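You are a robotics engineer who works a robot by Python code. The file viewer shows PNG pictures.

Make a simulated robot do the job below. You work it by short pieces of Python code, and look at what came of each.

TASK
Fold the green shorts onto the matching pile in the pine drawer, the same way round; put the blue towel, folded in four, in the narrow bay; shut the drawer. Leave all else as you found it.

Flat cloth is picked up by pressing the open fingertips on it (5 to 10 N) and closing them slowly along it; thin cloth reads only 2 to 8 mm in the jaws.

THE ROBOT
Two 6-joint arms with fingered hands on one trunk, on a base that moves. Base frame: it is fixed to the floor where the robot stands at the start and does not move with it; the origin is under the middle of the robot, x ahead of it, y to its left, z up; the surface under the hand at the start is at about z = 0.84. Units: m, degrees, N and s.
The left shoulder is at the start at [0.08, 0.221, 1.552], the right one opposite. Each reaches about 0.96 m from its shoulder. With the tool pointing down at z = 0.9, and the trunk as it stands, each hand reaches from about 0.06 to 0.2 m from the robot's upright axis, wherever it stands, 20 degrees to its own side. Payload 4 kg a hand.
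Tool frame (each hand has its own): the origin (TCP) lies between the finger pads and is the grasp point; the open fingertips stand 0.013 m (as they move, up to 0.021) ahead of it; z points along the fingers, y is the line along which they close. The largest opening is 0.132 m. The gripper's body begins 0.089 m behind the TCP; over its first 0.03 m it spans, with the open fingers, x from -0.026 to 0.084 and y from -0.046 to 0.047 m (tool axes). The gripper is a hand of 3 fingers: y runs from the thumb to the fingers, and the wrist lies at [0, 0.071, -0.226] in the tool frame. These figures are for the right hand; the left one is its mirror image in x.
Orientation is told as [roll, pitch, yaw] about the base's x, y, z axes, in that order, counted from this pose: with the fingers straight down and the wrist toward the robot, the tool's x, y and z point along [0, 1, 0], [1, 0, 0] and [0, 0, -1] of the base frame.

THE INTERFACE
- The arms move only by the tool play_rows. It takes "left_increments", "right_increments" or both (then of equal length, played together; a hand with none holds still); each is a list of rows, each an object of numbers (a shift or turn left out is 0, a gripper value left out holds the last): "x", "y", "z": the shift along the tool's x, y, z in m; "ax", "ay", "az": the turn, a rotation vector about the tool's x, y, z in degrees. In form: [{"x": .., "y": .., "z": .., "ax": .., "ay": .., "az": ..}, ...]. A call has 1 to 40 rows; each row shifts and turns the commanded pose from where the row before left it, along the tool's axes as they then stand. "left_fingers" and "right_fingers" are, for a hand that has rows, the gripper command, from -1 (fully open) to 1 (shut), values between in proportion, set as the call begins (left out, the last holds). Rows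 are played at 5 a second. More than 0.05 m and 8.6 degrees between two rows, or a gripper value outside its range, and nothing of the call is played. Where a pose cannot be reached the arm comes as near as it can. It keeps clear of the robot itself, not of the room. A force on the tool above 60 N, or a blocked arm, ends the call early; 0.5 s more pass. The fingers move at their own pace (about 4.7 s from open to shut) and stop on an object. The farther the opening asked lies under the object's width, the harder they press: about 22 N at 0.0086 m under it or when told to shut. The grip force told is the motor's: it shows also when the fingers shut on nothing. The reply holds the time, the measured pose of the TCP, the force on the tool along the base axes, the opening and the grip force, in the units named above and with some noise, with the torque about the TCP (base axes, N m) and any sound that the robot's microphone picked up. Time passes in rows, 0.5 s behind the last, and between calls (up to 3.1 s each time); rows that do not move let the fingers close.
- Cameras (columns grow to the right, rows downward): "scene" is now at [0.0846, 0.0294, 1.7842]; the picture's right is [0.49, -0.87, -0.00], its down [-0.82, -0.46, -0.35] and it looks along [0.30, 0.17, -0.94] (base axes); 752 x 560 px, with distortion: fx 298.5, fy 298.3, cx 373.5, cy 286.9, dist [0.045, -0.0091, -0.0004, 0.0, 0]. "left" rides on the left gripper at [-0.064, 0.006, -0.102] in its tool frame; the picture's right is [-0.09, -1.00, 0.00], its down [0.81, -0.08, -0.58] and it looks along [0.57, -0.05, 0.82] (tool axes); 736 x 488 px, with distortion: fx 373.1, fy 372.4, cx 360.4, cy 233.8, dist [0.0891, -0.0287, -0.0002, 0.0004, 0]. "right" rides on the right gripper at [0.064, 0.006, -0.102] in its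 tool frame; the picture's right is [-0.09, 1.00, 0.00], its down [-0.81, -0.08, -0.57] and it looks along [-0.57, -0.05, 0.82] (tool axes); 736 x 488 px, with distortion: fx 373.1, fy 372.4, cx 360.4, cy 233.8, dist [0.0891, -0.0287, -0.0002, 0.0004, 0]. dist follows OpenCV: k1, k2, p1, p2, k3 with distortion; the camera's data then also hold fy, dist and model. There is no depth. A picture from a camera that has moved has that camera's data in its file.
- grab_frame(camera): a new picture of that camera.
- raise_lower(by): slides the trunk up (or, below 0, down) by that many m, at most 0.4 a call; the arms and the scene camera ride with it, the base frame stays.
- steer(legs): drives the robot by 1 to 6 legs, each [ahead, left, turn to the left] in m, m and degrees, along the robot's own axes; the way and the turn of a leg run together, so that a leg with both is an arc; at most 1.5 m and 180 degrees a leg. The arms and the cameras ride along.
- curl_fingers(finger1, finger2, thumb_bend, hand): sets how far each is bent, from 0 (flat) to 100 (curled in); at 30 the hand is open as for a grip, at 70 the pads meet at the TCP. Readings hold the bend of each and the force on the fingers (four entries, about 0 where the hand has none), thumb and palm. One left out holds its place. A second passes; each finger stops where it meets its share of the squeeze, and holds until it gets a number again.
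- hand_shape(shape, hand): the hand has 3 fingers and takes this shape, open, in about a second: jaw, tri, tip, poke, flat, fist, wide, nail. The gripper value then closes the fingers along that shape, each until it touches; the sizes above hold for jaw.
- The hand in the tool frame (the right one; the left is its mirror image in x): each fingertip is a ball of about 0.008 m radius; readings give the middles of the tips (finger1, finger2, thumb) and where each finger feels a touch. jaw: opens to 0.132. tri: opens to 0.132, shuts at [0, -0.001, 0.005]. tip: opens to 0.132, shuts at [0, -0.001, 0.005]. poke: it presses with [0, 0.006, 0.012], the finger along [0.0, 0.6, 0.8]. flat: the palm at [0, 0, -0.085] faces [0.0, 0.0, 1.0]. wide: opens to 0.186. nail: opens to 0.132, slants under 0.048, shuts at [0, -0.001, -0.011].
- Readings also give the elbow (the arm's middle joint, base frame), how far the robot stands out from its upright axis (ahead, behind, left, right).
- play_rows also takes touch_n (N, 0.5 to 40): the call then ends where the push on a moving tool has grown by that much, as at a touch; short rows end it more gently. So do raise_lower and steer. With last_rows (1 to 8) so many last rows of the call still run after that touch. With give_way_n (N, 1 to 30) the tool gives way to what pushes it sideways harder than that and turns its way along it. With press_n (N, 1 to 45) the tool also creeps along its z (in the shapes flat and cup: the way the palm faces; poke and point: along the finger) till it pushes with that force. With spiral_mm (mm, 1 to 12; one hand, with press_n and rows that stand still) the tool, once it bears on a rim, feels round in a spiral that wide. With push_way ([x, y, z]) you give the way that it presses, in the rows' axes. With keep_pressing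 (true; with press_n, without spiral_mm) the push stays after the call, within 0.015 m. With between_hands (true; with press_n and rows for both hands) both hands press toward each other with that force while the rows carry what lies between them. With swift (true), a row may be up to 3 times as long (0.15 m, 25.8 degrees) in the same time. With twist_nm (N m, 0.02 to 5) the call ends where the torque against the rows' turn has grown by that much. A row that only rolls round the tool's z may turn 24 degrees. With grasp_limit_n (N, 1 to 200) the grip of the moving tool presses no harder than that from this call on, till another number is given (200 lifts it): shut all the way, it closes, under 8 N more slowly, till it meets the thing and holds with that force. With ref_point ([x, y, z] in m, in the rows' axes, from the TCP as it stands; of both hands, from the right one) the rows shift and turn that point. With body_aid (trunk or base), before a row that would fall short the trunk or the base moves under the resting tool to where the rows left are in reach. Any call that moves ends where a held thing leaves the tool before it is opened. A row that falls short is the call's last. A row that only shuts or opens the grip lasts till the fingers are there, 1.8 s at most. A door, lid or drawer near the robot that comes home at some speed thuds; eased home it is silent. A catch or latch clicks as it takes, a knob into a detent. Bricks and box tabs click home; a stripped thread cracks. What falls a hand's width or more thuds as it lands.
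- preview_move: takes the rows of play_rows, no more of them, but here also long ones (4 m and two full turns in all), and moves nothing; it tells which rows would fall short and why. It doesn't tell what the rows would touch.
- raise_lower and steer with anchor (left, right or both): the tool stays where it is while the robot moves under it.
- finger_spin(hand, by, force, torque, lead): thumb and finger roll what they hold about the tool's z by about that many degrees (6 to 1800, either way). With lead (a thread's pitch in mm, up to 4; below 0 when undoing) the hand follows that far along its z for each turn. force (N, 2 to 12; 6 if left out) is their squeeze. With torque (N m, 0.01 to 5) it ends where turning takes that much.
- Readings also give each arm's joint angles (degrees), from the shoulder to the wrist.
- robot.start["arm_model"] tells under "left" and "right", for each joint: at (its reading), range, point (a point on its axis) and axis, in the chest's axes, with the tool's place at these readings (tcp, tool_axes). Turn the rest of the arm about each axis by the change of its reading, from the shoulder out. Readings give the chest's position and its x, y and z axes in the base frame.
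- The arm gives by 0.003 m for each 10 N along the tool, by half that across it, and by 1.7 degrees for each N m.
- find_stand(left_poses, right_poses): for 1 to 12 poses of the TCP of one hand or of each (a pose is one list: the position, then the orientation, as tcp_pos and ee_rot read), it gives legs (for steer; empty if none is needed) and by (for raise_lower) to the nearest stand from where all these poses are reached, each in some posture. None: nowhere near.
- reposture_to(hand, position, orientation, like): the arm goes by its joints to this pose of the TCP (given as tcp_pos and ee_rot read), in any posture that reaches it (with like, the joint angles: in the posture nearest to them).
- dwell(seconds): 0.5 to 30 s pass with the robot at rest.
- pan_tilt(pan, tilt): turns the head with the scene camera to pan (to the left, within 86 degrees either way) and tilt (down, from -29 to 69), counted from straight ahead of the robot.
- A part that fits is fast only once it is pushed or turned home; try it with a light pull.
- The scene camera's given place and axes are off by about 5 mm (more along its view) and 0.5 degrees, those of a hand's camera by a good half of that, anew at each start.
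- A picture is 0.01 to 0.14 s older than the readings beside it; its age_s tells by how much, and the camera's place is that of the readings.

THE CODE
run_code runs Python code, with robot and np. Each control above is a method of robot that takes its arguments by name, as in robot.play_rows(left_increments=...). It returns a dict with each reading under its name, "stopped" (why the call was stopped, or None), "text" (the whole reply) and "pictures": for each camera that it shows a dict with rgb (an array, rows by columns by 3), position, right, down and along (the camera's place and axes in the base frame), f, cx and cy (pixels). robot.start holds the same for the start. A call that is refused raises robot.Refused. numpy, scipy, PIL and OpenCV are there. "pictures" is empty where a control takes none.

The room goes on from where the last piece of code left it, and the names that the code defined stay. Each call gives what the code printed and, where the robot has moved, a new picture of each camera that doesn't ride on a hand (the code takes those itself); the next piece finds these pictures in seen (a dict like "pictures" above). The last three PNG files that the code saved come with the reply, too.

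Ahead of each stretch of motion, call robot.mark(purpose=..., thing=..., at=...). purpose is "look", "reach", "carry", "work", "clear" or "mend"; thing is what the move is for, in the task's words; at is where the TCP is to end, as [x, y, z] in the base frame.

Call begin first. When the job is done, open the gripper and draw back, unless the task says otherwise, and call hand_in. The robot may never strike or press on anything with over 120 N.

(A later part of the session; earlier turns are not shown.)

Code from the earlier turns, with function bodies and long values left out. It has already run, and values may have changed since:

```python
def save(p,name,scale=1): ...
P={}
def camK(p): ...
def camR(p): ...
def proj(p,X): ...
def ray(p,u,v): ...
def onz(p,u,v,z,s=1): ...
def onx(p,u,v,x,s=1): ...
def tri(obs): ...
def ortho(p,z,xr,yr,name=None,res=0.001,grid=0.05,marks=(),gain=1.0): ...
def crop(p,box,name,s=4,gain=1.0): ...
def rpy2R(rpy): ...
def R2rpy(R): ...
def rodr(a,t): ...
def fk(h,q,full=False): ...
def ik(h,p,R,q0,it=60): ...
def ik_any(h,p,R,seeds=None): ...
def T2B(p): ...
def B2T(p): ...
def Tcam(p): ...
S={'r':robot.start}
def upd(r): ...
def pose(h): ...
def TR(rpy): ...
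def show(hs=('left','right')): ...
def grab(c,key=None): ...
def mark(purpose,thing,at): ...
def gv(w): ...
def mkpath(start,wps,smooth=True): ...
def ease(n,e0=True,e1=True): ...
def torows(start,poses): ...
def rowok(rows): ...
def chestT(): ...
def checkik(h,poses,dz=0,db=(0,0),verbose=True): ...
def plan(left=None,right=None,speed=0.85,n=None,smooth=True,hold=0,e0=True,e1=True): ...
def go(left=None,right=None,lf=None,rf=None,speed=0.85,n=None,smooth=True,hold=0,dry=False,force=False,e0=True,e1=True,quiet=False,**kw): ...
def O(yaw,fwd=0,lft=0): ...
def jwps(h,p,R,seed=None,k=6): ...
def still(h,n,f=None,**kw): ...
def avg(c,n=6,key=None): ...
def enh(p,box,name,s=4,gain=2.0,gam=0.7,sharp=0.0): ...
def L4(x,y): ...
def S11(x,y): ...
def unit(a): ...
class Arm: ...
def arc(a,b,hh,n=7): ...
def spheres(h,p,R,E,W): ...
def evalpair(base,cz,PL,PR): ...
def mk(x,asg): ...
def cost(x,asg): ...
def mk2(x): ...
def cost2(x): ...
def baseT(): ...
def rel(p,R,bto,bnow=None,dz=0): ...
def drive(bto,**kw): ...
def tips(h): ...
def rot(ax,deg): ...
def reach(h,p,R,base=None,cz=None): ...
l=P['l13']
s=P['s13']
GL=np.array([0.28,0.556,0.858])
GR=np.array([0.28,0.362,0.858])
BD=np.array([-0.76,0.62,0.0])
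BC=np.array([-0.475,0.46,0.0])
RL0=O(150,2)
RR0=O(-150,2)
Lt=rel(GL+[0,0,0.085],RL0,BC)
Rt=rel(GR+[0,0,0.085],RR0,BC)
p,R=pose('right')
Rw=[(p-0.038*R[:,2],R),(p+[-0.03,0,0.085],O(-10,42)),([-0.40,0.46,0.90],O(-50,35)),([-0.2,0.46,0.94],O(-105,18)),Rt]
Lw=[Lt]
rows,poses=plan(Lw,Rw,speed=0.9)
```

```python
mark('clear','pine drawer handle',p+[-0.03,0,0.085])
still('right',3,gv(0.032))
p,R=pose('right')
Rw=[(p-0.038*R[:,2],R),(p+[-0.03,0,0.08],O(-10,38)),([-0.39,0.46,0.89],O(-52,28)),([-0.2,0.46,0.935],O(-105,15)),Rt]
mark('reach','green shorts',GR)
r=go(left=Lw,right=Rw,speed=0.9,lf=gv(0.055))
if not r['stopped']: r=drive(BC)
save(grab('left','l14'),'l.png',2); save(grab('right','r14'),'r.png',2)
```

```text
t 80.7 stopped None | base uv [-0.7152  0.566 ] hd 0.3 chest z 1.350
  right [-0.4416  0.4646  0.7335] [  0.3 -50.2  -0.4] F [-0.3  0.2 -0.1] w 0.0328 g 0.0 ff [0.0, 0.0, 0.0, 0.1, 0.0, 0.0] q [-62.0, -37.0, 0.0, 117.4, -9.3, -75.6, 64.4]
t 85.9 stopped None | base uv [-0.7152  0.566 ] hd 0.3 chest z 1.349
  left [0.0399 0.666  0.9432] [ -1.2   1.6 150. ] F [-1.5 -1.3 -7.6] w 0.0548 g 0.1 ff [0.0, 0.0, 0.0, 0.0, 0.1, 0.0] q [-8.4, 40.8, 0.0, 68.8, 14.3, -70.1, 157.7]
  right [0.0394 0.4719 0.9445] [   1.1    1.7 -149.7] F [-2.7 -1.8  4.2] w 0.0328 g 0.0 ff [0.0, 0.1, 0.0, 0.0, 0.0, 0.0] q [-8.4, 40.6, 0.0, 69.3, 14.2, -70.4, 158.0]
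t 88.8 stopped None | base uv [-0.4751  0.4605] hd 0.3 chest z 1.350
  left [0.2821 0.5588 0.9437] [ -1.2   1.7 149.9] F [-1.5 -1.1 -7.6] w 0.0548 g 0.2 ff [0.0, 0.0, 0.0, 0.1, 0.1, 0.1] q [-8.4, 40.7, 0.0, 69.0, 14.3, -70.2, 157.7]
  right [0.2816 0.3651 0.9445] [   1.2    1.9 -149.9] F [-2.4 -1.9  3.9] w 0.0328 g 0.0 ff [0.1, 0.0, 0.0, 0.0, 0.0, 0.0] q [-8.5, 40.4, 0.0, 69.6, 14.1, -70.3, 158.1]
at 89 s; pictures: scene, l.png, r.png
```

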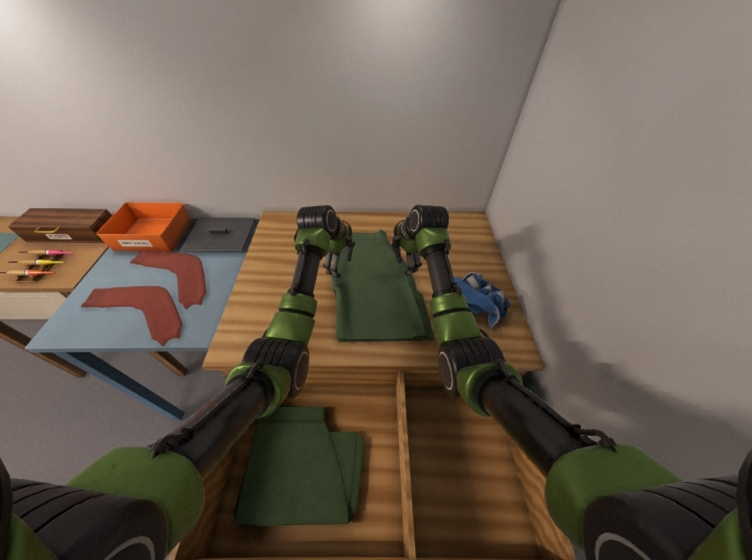

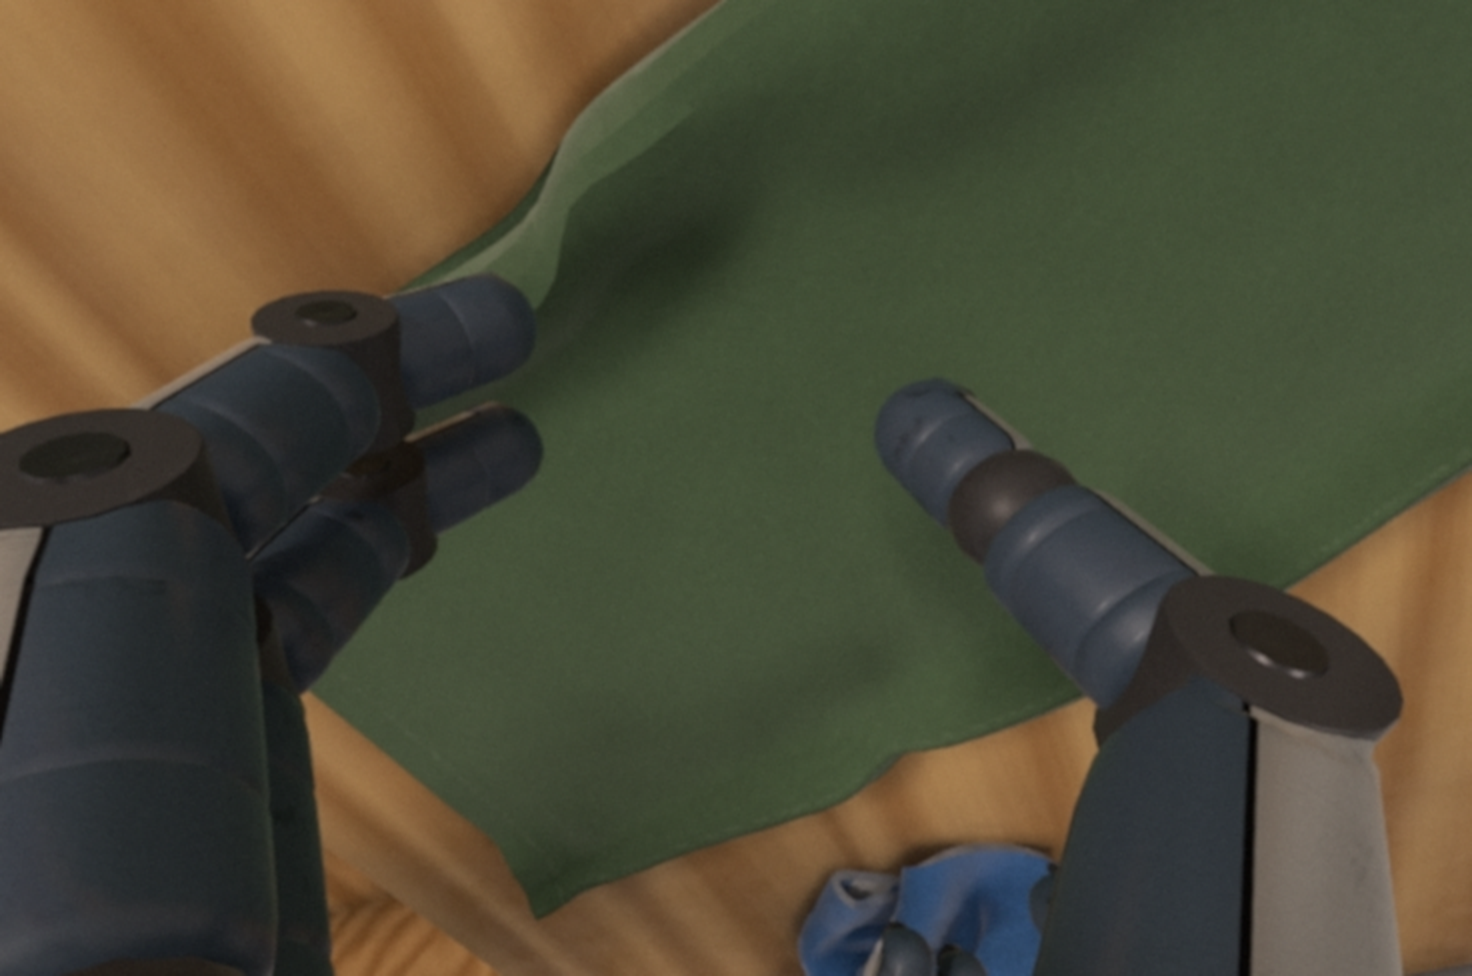

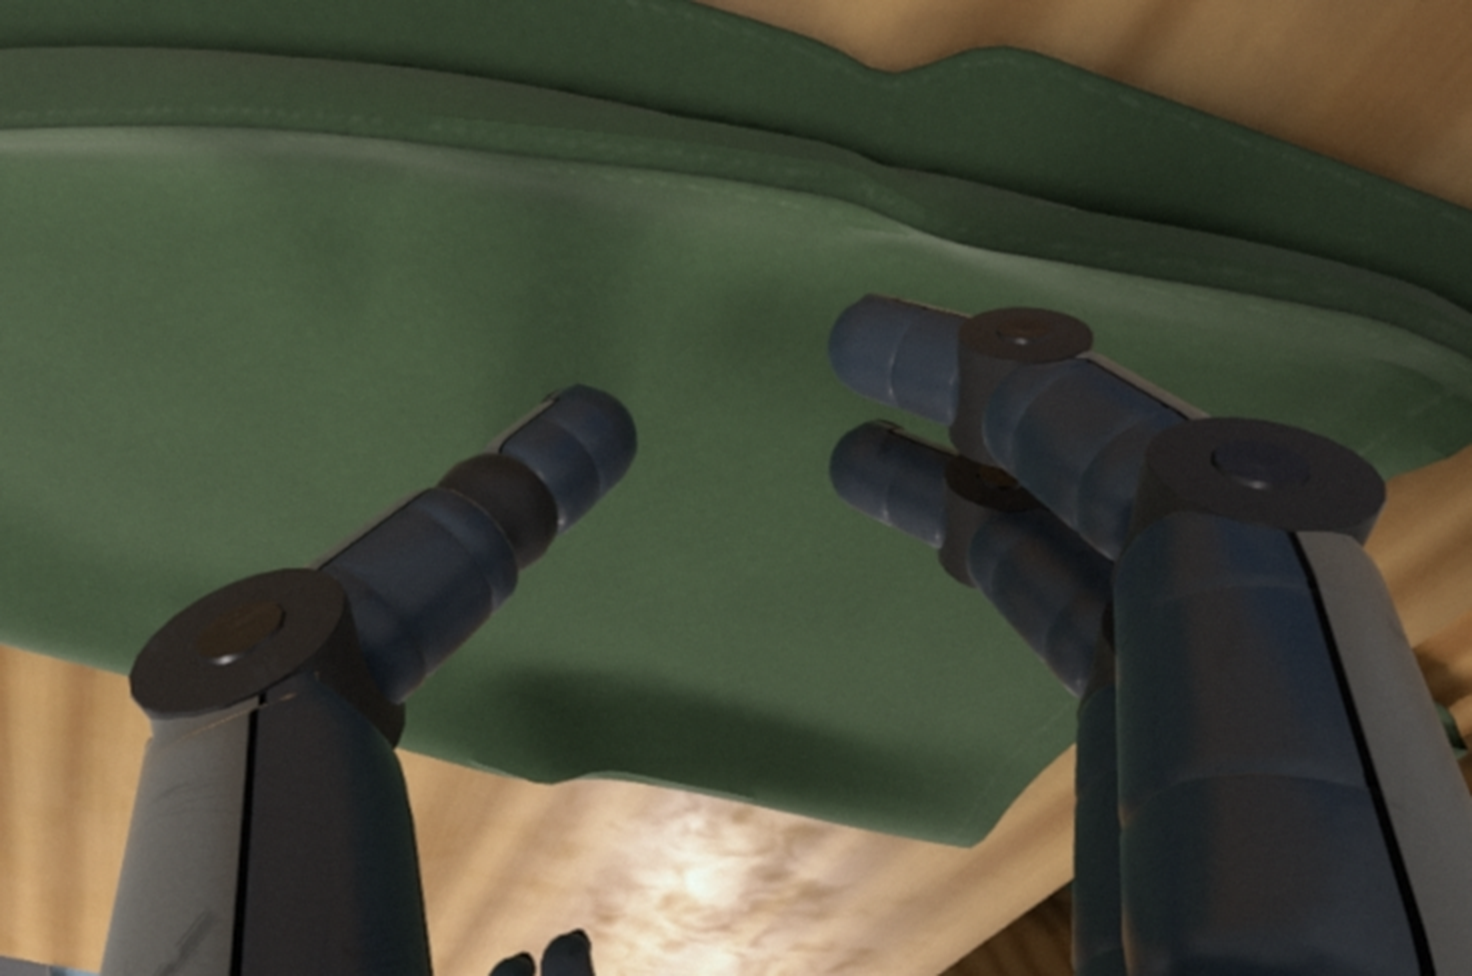

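```python
def plantips(h,p,R,w):
    sx=1 if h=='right' else -1; y=w/2+0.009
    return [np.array(p)+R@np.array(t) for t in ([sx*0.012,y,0.006],[-sx*0.012,y,0.006],[0,-y,0.004])]
GL=np.array([0.282,0.556,0.860]); GR=np.array([0.282,0.368,0.860]); RL0=O(150,0); RR0=O(-150,0)
m=plantips('left',GL,RL0,0.055)+plantips('right',GR,RR0,0.055)
a=ortho(P['l14'],0.85,(0.1,0.45),(0.25,0.68),'o.png',res=0.0005,gain=1.6,marks=m)
b=ortho(P['r14'],0.85,(0.1,0.45),(0.25,0.68),'o2.png',res=0.0005,gain=1.6,marks=m)
```

```text
at 89 s; pictures: o.png, o2.png
```

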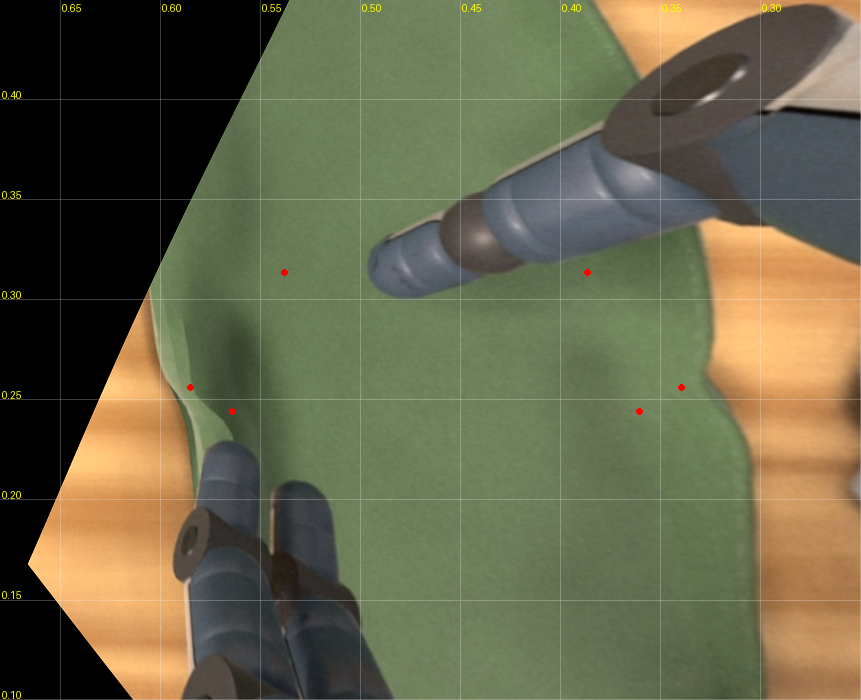

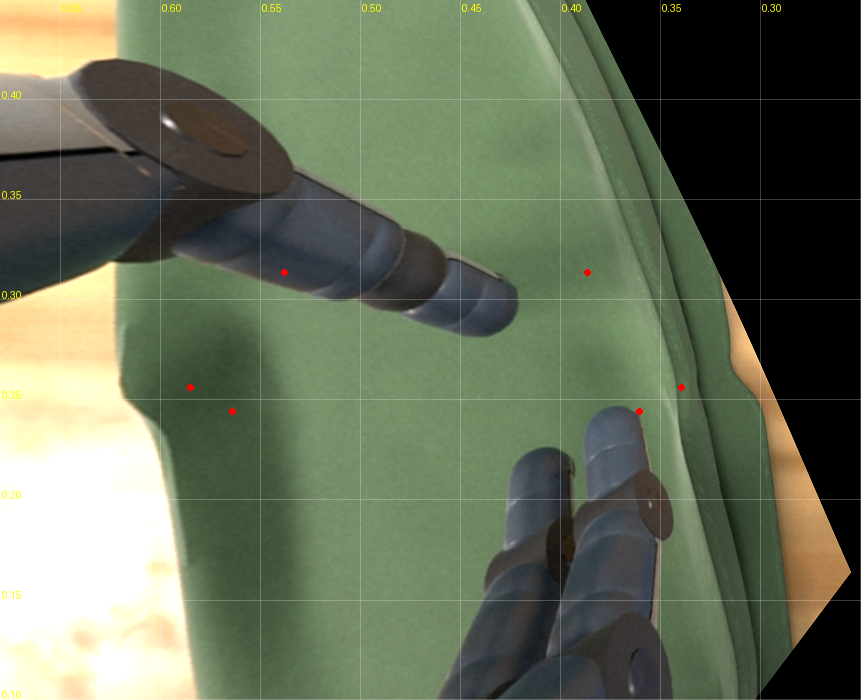

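```python
GL=np.array([0.282,0.551,0.8595]); GR=np.array([0.282,0.372,0.8595]); RL0=O(150,-1); RR0=O(-150,-1)
r=go(left=[(GL+[0,0,0.025],RL0),(GL,RL0)],right=[(GR+[0,0,0.025],RR0),(GR,RR0)],lf=gv(0.055),rf=gv(0.055),n=7,hold=1)
print(tips('left'),tips('right'))
save(grab('left','l15'),'l.png',1); save(grab('right','r15'),'r.png',1)
```

```text
t 90.5 stopped None | base uv [-0.4751  0.4606] hd 0.3 chest z 1.350
  left [0.282  0.5509 0.8598] [  0.2  -0.9 149.9] F [-1.6 -1.1 -5.9] w 0.0548 g 0.0 ff [0.0, 0.0, 0.1, 0.1, 0.0, 0.1] q [-9.0, 41.4, 0.0, 54.2, 15.6, -59.2, 155.2]
  right [0.2824 0.3721 0.8597] [  -0.4   -1.1 -149.9] F [-3.1 -1.5  5.1] w 0.0555 g 0.0 ff [0.0, 0.0, 0.0, 0.0, 0.1, 0.0] q [-8.9, 41.6, 0.0, 53.9, 15.5, -59.3, 155.6]
[[0.2578 0.5788 0.8551]
 [0.245  0.5587 0.8546]
 [0.3143 0.5323 0.8552]] [[0.2576 0.3435 0.8555]
 [0.2456 0.3649 0.8563]
 [0.3138 0.3905 0.8546]]
at 91 s; pictures: scene, l.png, r.png
```

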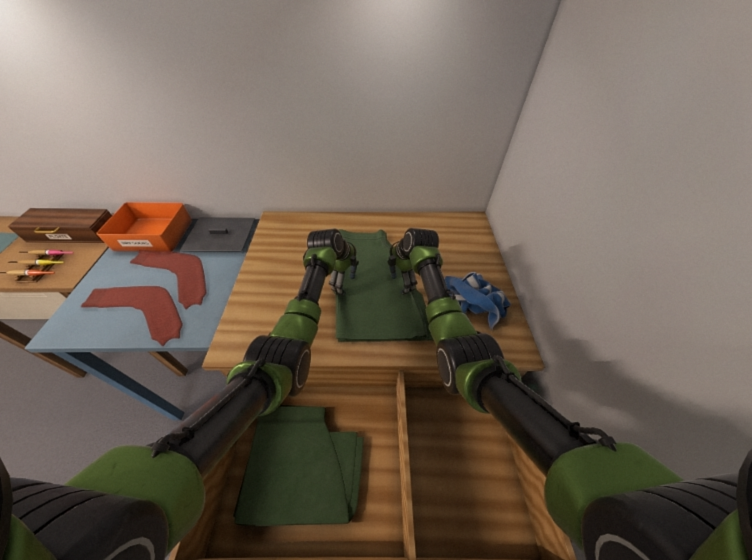

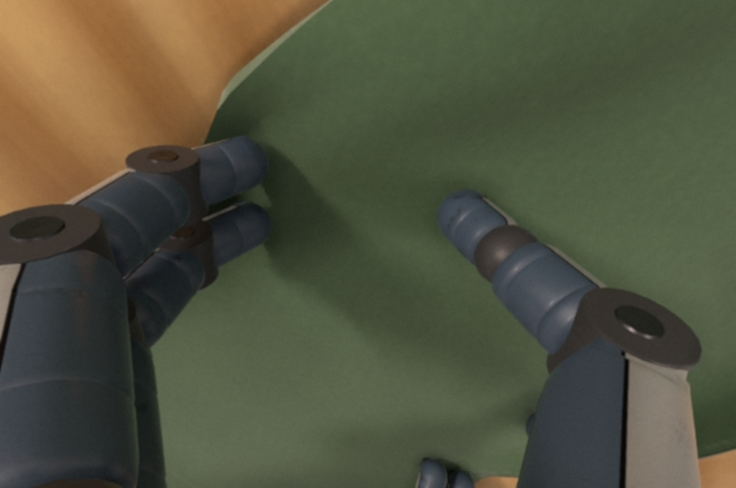

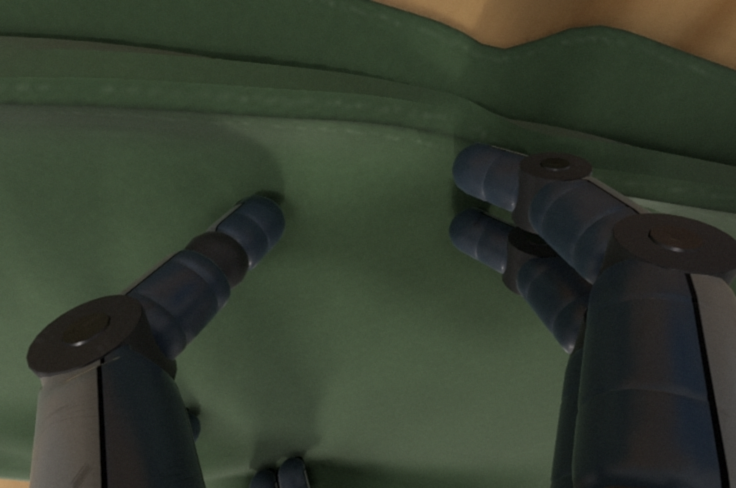

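```python
pl_,Rl_=pose('left'); pr_,Rr_=pose('right')
mark('work','green shorts',pl_+[0,0,-0.004])
r=go(left=[(pl_+[0,0,-0.0042],Rl_)],right=[(pr_+[0,0,-0.0046],Rr_)],n=2,hold=1)
print(tips('left'),tips('right'))
fl=S['r']['left_wrist_force'][2]+7.6; fr=S['r']['right_wrist_force'][2]-3.9; print(fl,fr)
if 4<fl<14 and 4<fr<14:
    still('both',8,1.0)
    print(tips('left'),tips('right'))
save(grab('left','l16'),'l.png',1); save(grab('right','r16'),'r.png',1)
```

```text
t 91.7 stopped None | base uv [-0.4751  0.4606] hd 0.3 chest z 1.350
  left [0.2826 0.5508 0.8578] [  0.1  -0.7 149.9] F [-1.7 -1.4 -2. ] w 0.0555 g 0.0 ff [0.0, 0.1, 0.0, 0.1, 0.1, 0.1] q [-9.0, 41.7, 0.0, 53.1, 15.7, -58.4, 154.9]
  right [0.2825 0.3722 0.8579] [  -0.3   -0.8 -149.9] F [-2.9 -2.5  9.6] w 0.0548 g 0.0 ff [0.1, 0.0, 0.0, 0.1, 0.0, 0.0] q [-8.9, 41.6, 0.0, 53.3, 15.6, -58.5, 155.3]
[[0.2573 0.5791 0.8537]
 [0.2451 0.5584 0.8542]
 [0.3139 0.533  0.8531]] [[0.2577 0.3436 0.8535]
 [0.245  0.3646 0.854 ]
 [0.3139 0.3906 0.853 ]]
5.6 5.699999999999999
t 96.2 stopped None | base uv [-0.4751  0.4606] hd 0.3 chest z 1.350
  left [0.2831 0.5485 0.8578] [  0.3  -0.5 149.8] F [-1.8 -6.8 -3.2] w 0.0095 g 22.0 ff [0.0, 0.0, 0.1, 0.1, 0.1, 0.0] q [-9.1, 41.7, 0.0, 53.3, 16.0, -58.3, 154.9]
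  right [0.2825 0.3744 0.8567] [  -0.5   -0.6 -149.7] F [-1.5  3.7  7.1] w 0.0125 g 21.5 ff [0.1, 0.0, 0.0, 0.0, 0.0, 0.0] q [-9.0, 41.5, 0.0, 53.3, 16.0, -58.4, 155.2]
[[0.2924 0.5574 0.8553]
 [0.2812 0.535  0.8561]
 [0.3009 0.538  0.8554]] [[0.2922 0.3655 0.8548]
 [0.2793 0.3871 0.8534]
 [0.3022 0.386  0.8544]]
at 96 s; pictures: scene, l.png, r.png
```

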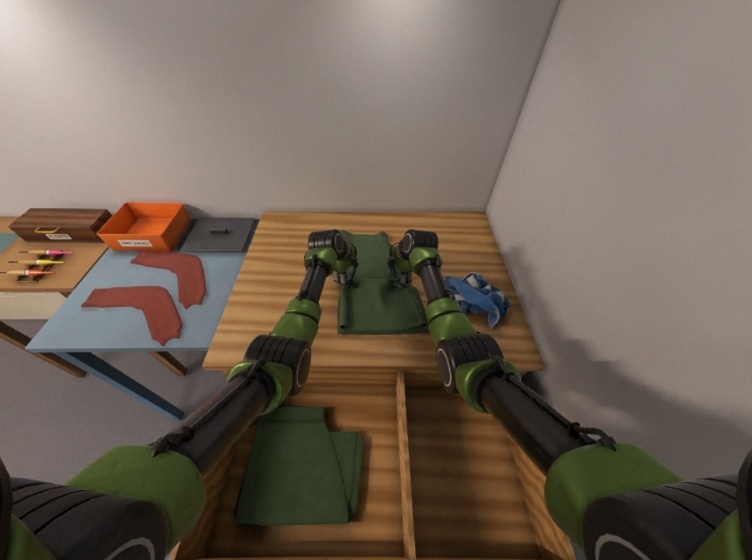

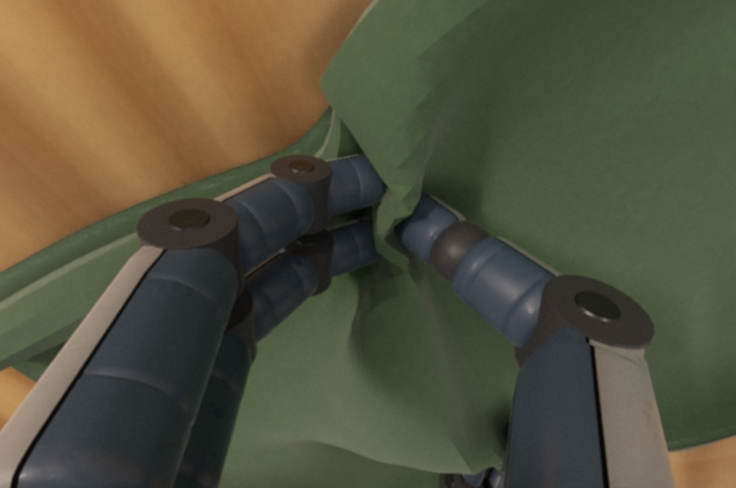

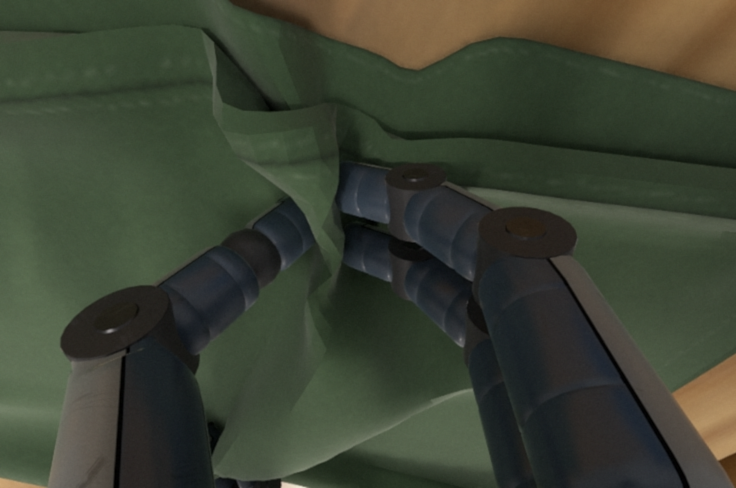

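```python
pl_,Rl_=pose('left'); pr_,Rr_=pose('right')
mark('carry','green shorts',pl_+[0,0,0.3])
r=go(left=[(pl_+[0,-0.004,0.015],Rl_),(pl_+[0,-0.005,0.11],Rl_)],right=[(pr_+[0,0.004,0.015],Rr_),(pr_+[0,0.005,0.11],Rr_)],speed=0.4)
s=grab('scene','s17'); enh(s,(280,190,480,370),'s.png',6,1.7,0.9,0.5)
save(grab('left','l17'),'l.png',1); save(grab('right','r17'),'r.png',1)
```

```text
t 98.2 stopped None | base uv [-0.4751  0.4606] hd 0.3 chest z 1.349
  left [0.2835 0.5458 0.9646] [  0.2  -0.9 149.9] F [-1.5 -1.6 -8.4] w 0.0085 g 22.0 ff [0.0, 0.0, 0.0, 0.0, 0.0, 0.0] q [-9.5, 44.3, 0.0, 66.6, 13.6, -73.9, 159.8]
  right [0.2823 0.3777 0.9643] [  -0.4   -1.1 -149.9] F [-2.3 -1.4  2.6] w 0.0118 g 22.1 ff [0.1, 0.1, 0.1, 0.1, 0.1, 0.0] q [-9.5, 44.1, 0.0, 66.9, 13.5, -74.2, 160.3]
at 98 s; pictures: scene, s.png, l.png, r.png
```

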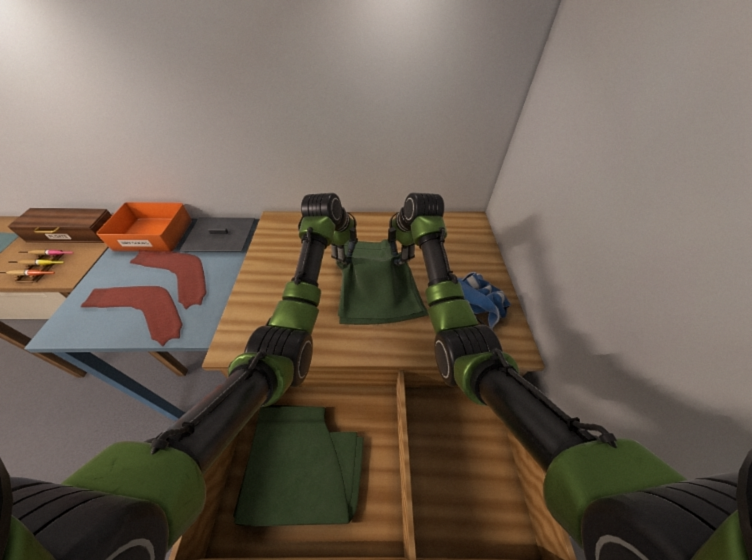

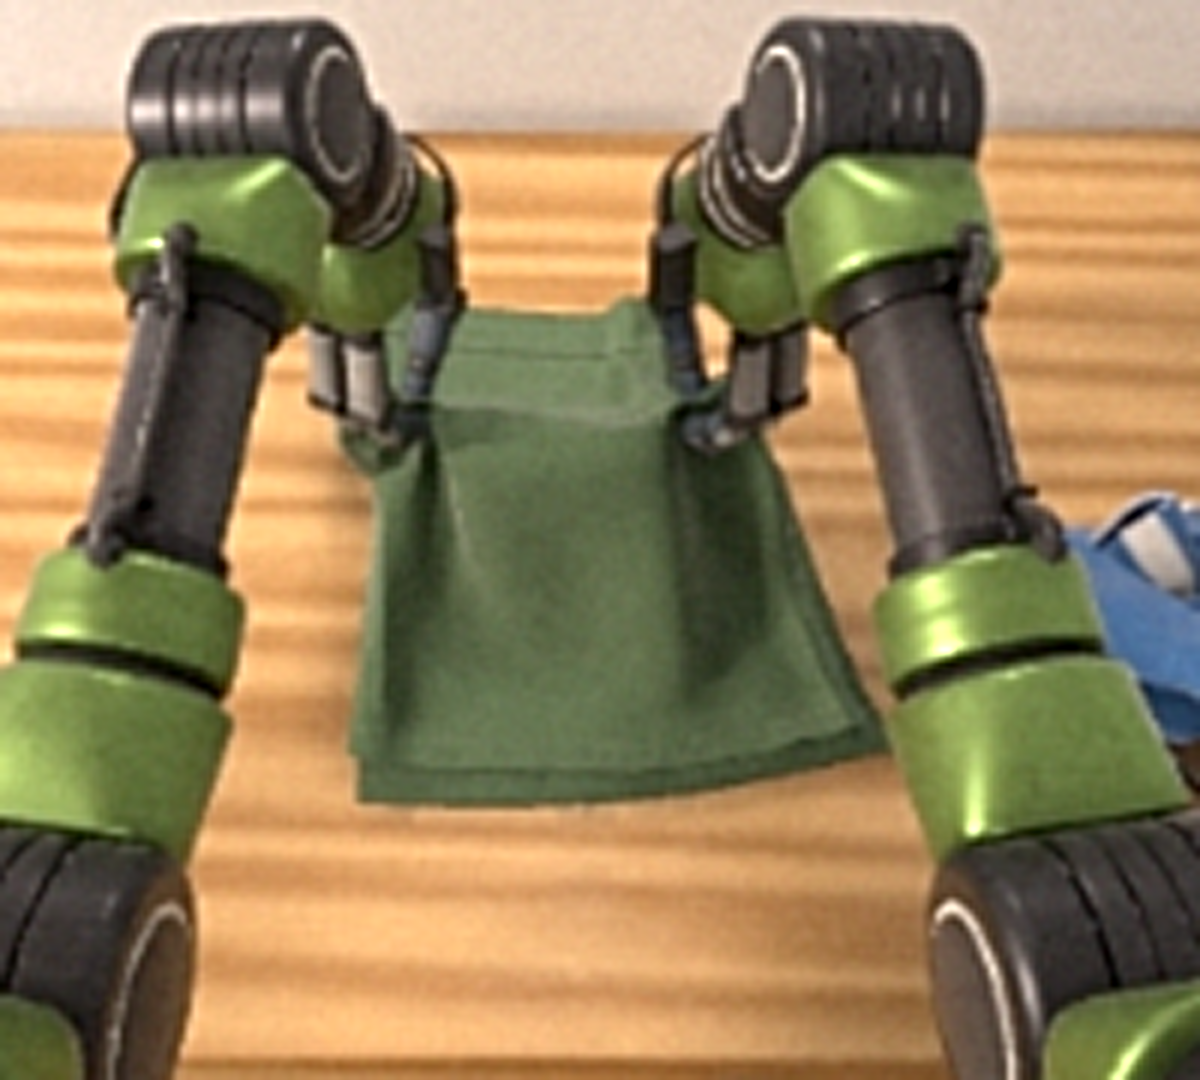

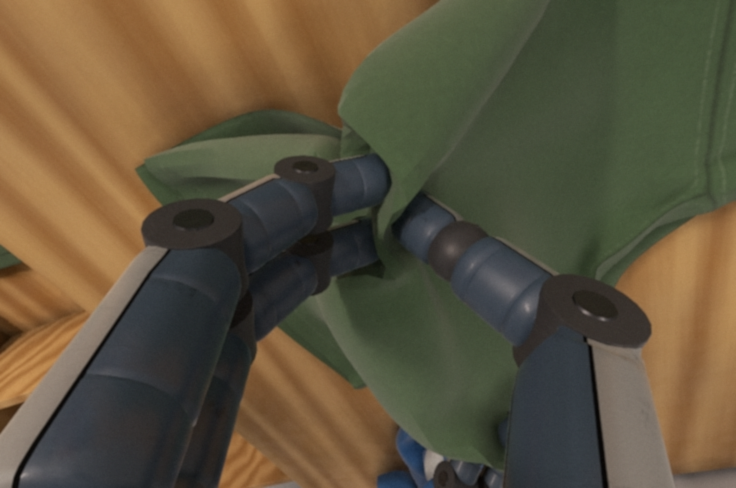

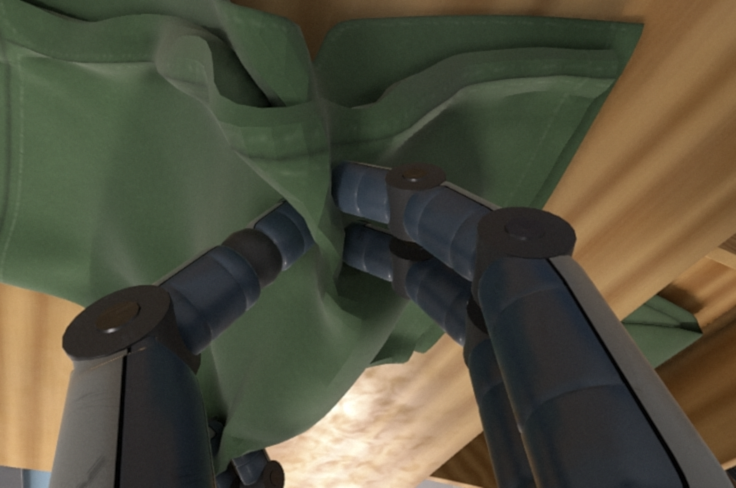

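```python
pl_,Rl_=pose('left'); pr_,Rr_=pose('right')
RL1=O(147,2); RR1=O(-147,2)
Lw=[([0.275,0.547,1.03],Rl_),([0.235,0.547,1.115],RL1)]; Rw=[([0.275,0.376,1.03],Rr_),([0.235,0.376,1.115],RR1)]
go(left=Lw,right=Rw,speed=0.45,dry=True)
r=go(left=Lw,right=Rw,speed=0.45)
s=grab('scene','s18'); enh(s,(280,150,480,370),'s0.png',5,1.7,0.9,0.5)
BD=np.array([-0.76,0.649,0.3])
mark('carry','green shorts',[-0.05,0.735,1.115])
if not r['stopped']: r=drive(BD)
s=grab('scene','s19'); save(s,'s.png',2)
save(grab('left','l19'),'l.png',1); grab('right','r19');
```

```text
ik left bad [] min [-10.  45.   0.  66.  13. -96. 160.] max [ -9.  47.   0.  88.  15. -74. 163.] min v of joints 0.56
  ik right bad [] min [-10.  45.   0.  66.  13. -96. 160.] max [ -9.  48.   0.  88.  14. -75. 163.] min v of joints 0.24
rows 9
every row is in reach
left fingertips at the last pose, as now bent (base frame): [[0.471, 0.266, 1.114], [0.463, 0.244, 1.113], [0.481, 0.25, 1.114]]
right fingertips at the last pose, as now bent (base frame): [[0.509, 0.082, 1.114], [0.492, 0.099, 1.112], [0.514, 0.103, 1.114]]
t 100.5 stopped None | base uv [-0.4751  0.4606] hd 0.3 chest z 1.349
  left [0.2349 0.5473 1.1151] [ -0.9   1.3 147.1] F [-0.8 -2.8 -9.2] w 0.0075 g 21.9 ff [0.0, 0.0, 0.0, 0.1, 0.0, 0.0] q [-9.9, 47.0, 0.0, 89.0, 14.5, -96.4, 163.3]
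  right [0.2348 0.3757 1.1154] [   1.1    1.7 -147. ] F [-2.9 -1.1  2.6] w 0.0118 g 21.7 ff [0.1, 0.1, 0.0, 0.0, 0.0, 0.0] q [-9.9, 46.7, 0.0, 89.6, 14.3, -96.2, 163.3]
t 104.4 stopped None | base uv [-0.751   0.6518] hd 0.5 chest z 1.349
  left [-0.0455  0.7428  1.1147] [ -0.9   1.6 147.4] F [-1.1 -3.1 -8.7] w 0.0075 g 22.1 ff [0.0, 0.0, 0.0, 0.1, 0.0, 0.0] q [-9.8, 46.8, 0.0, 89.3, 14.6, -96.3, 163.3]
  right [-0.0447  0.5709  1.114 ] [   1.1    1.6 -146.7] F [-3.1 -0.6  2.7] w 0.0118 g 22.0 ff [0.0, 0.0, 0.0, 0.1, 0.0, 0.0] q [-9.9, 46.7, 0.0, 89.5, 14.3, -96.2, 163.3]
at 107 s; pictures: scene, s0.png, s.png, l.png
```

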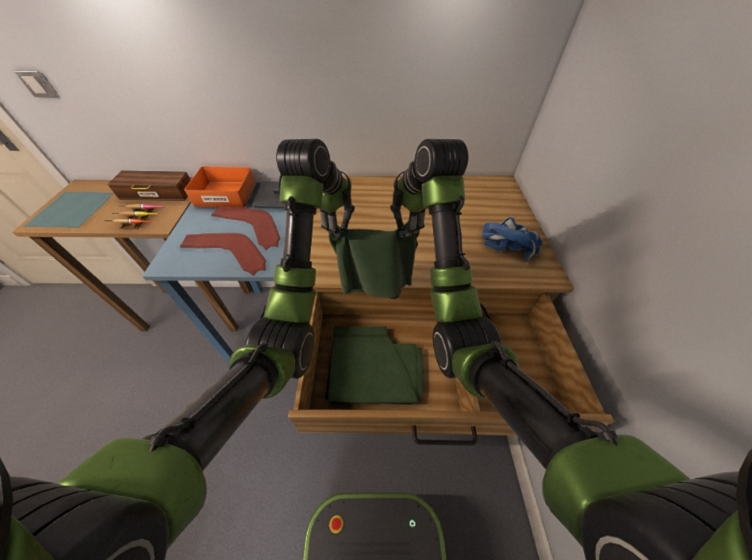

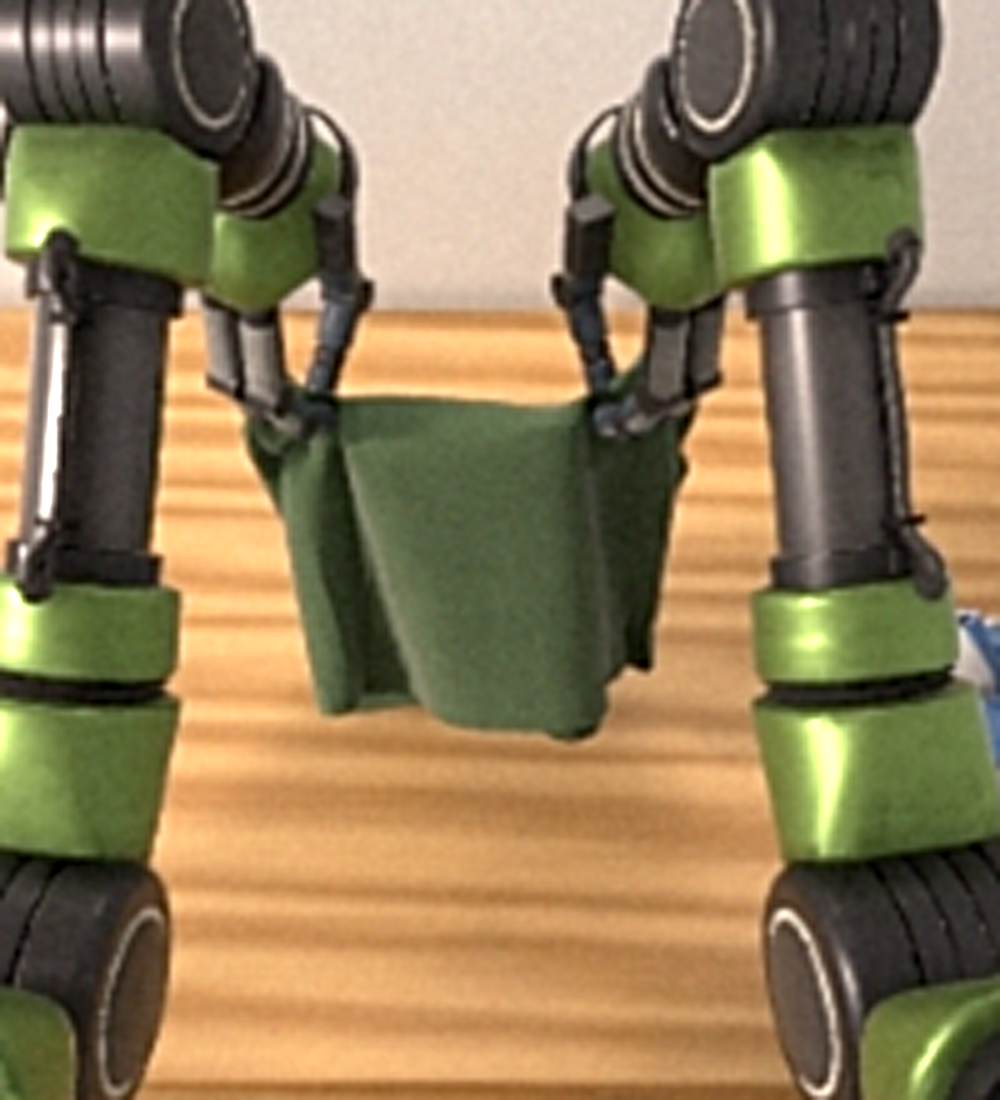

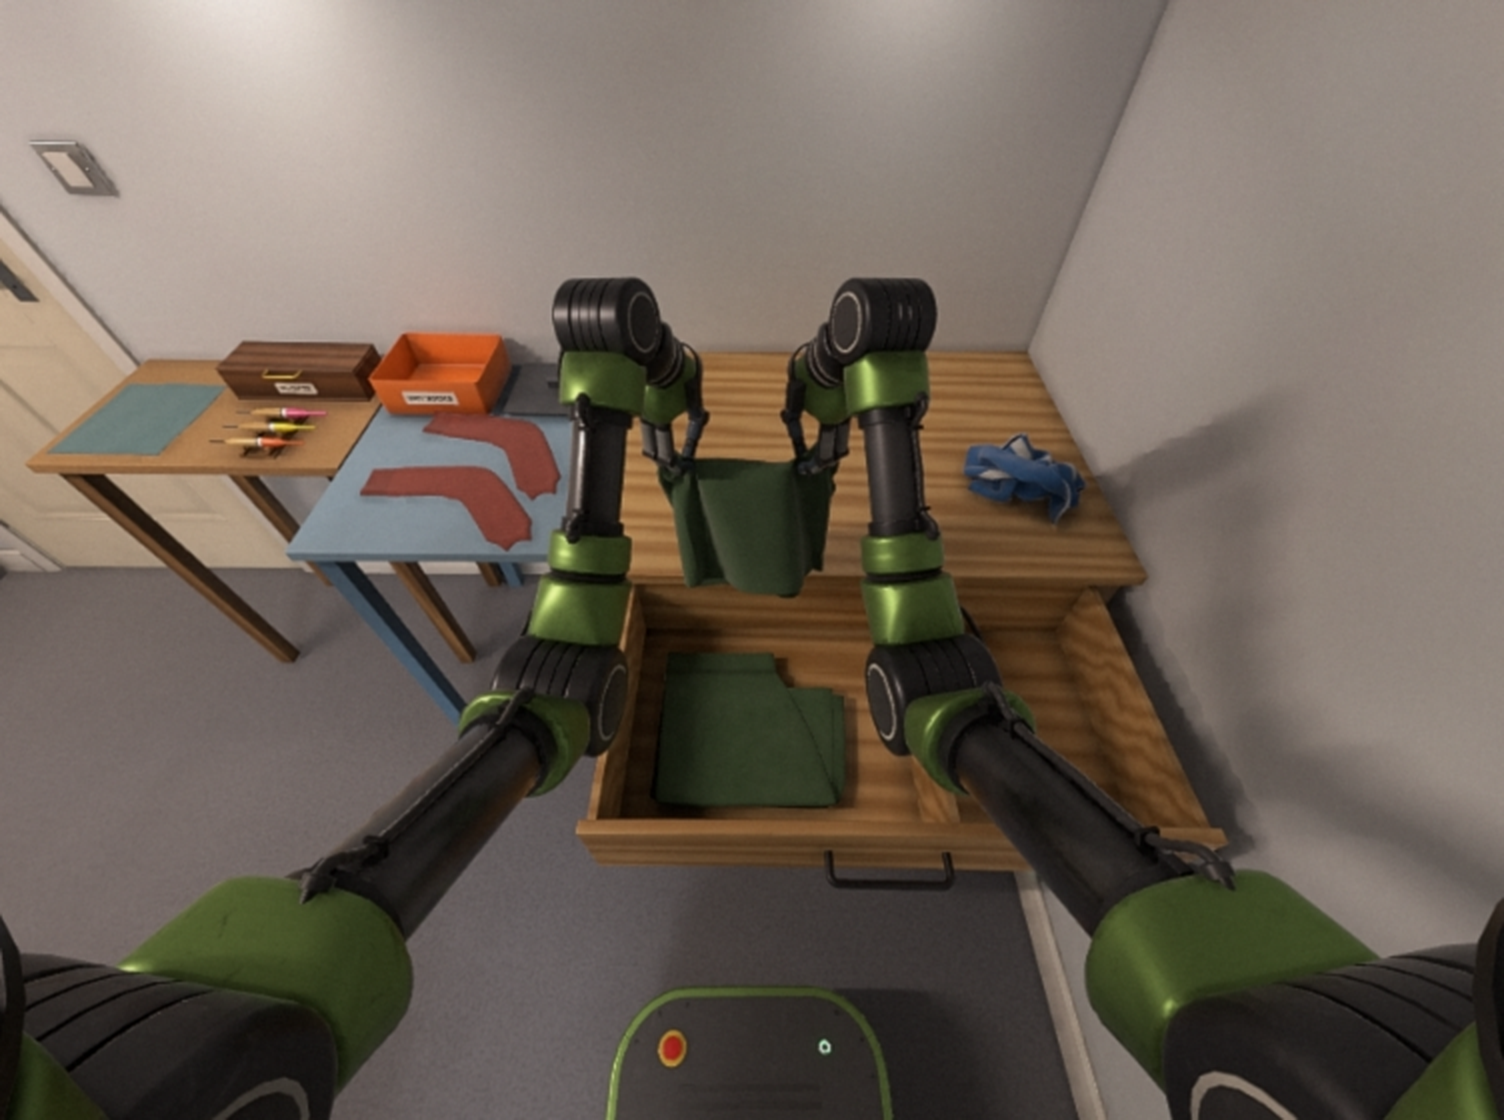

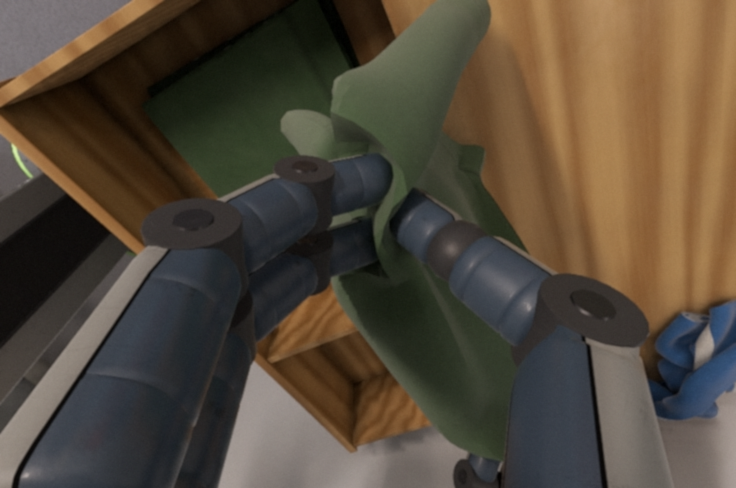

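```python
l=avg('left',3,'l19'); r_=avg('right',3,'r19'); s=avg('scene',4,'s19')
enh(l,(0,0,736,488),'l.png',2,1.5,0.75,0.5); enh(r_,(0,0,736,488),'r.png',2,1.5,0.75,0.5); enh(s,(300,200,450,330),'s.png',8,2.5,0.8,0.8)
```

```text
at 109 s; pictures: l.png, r.png, s.png
```

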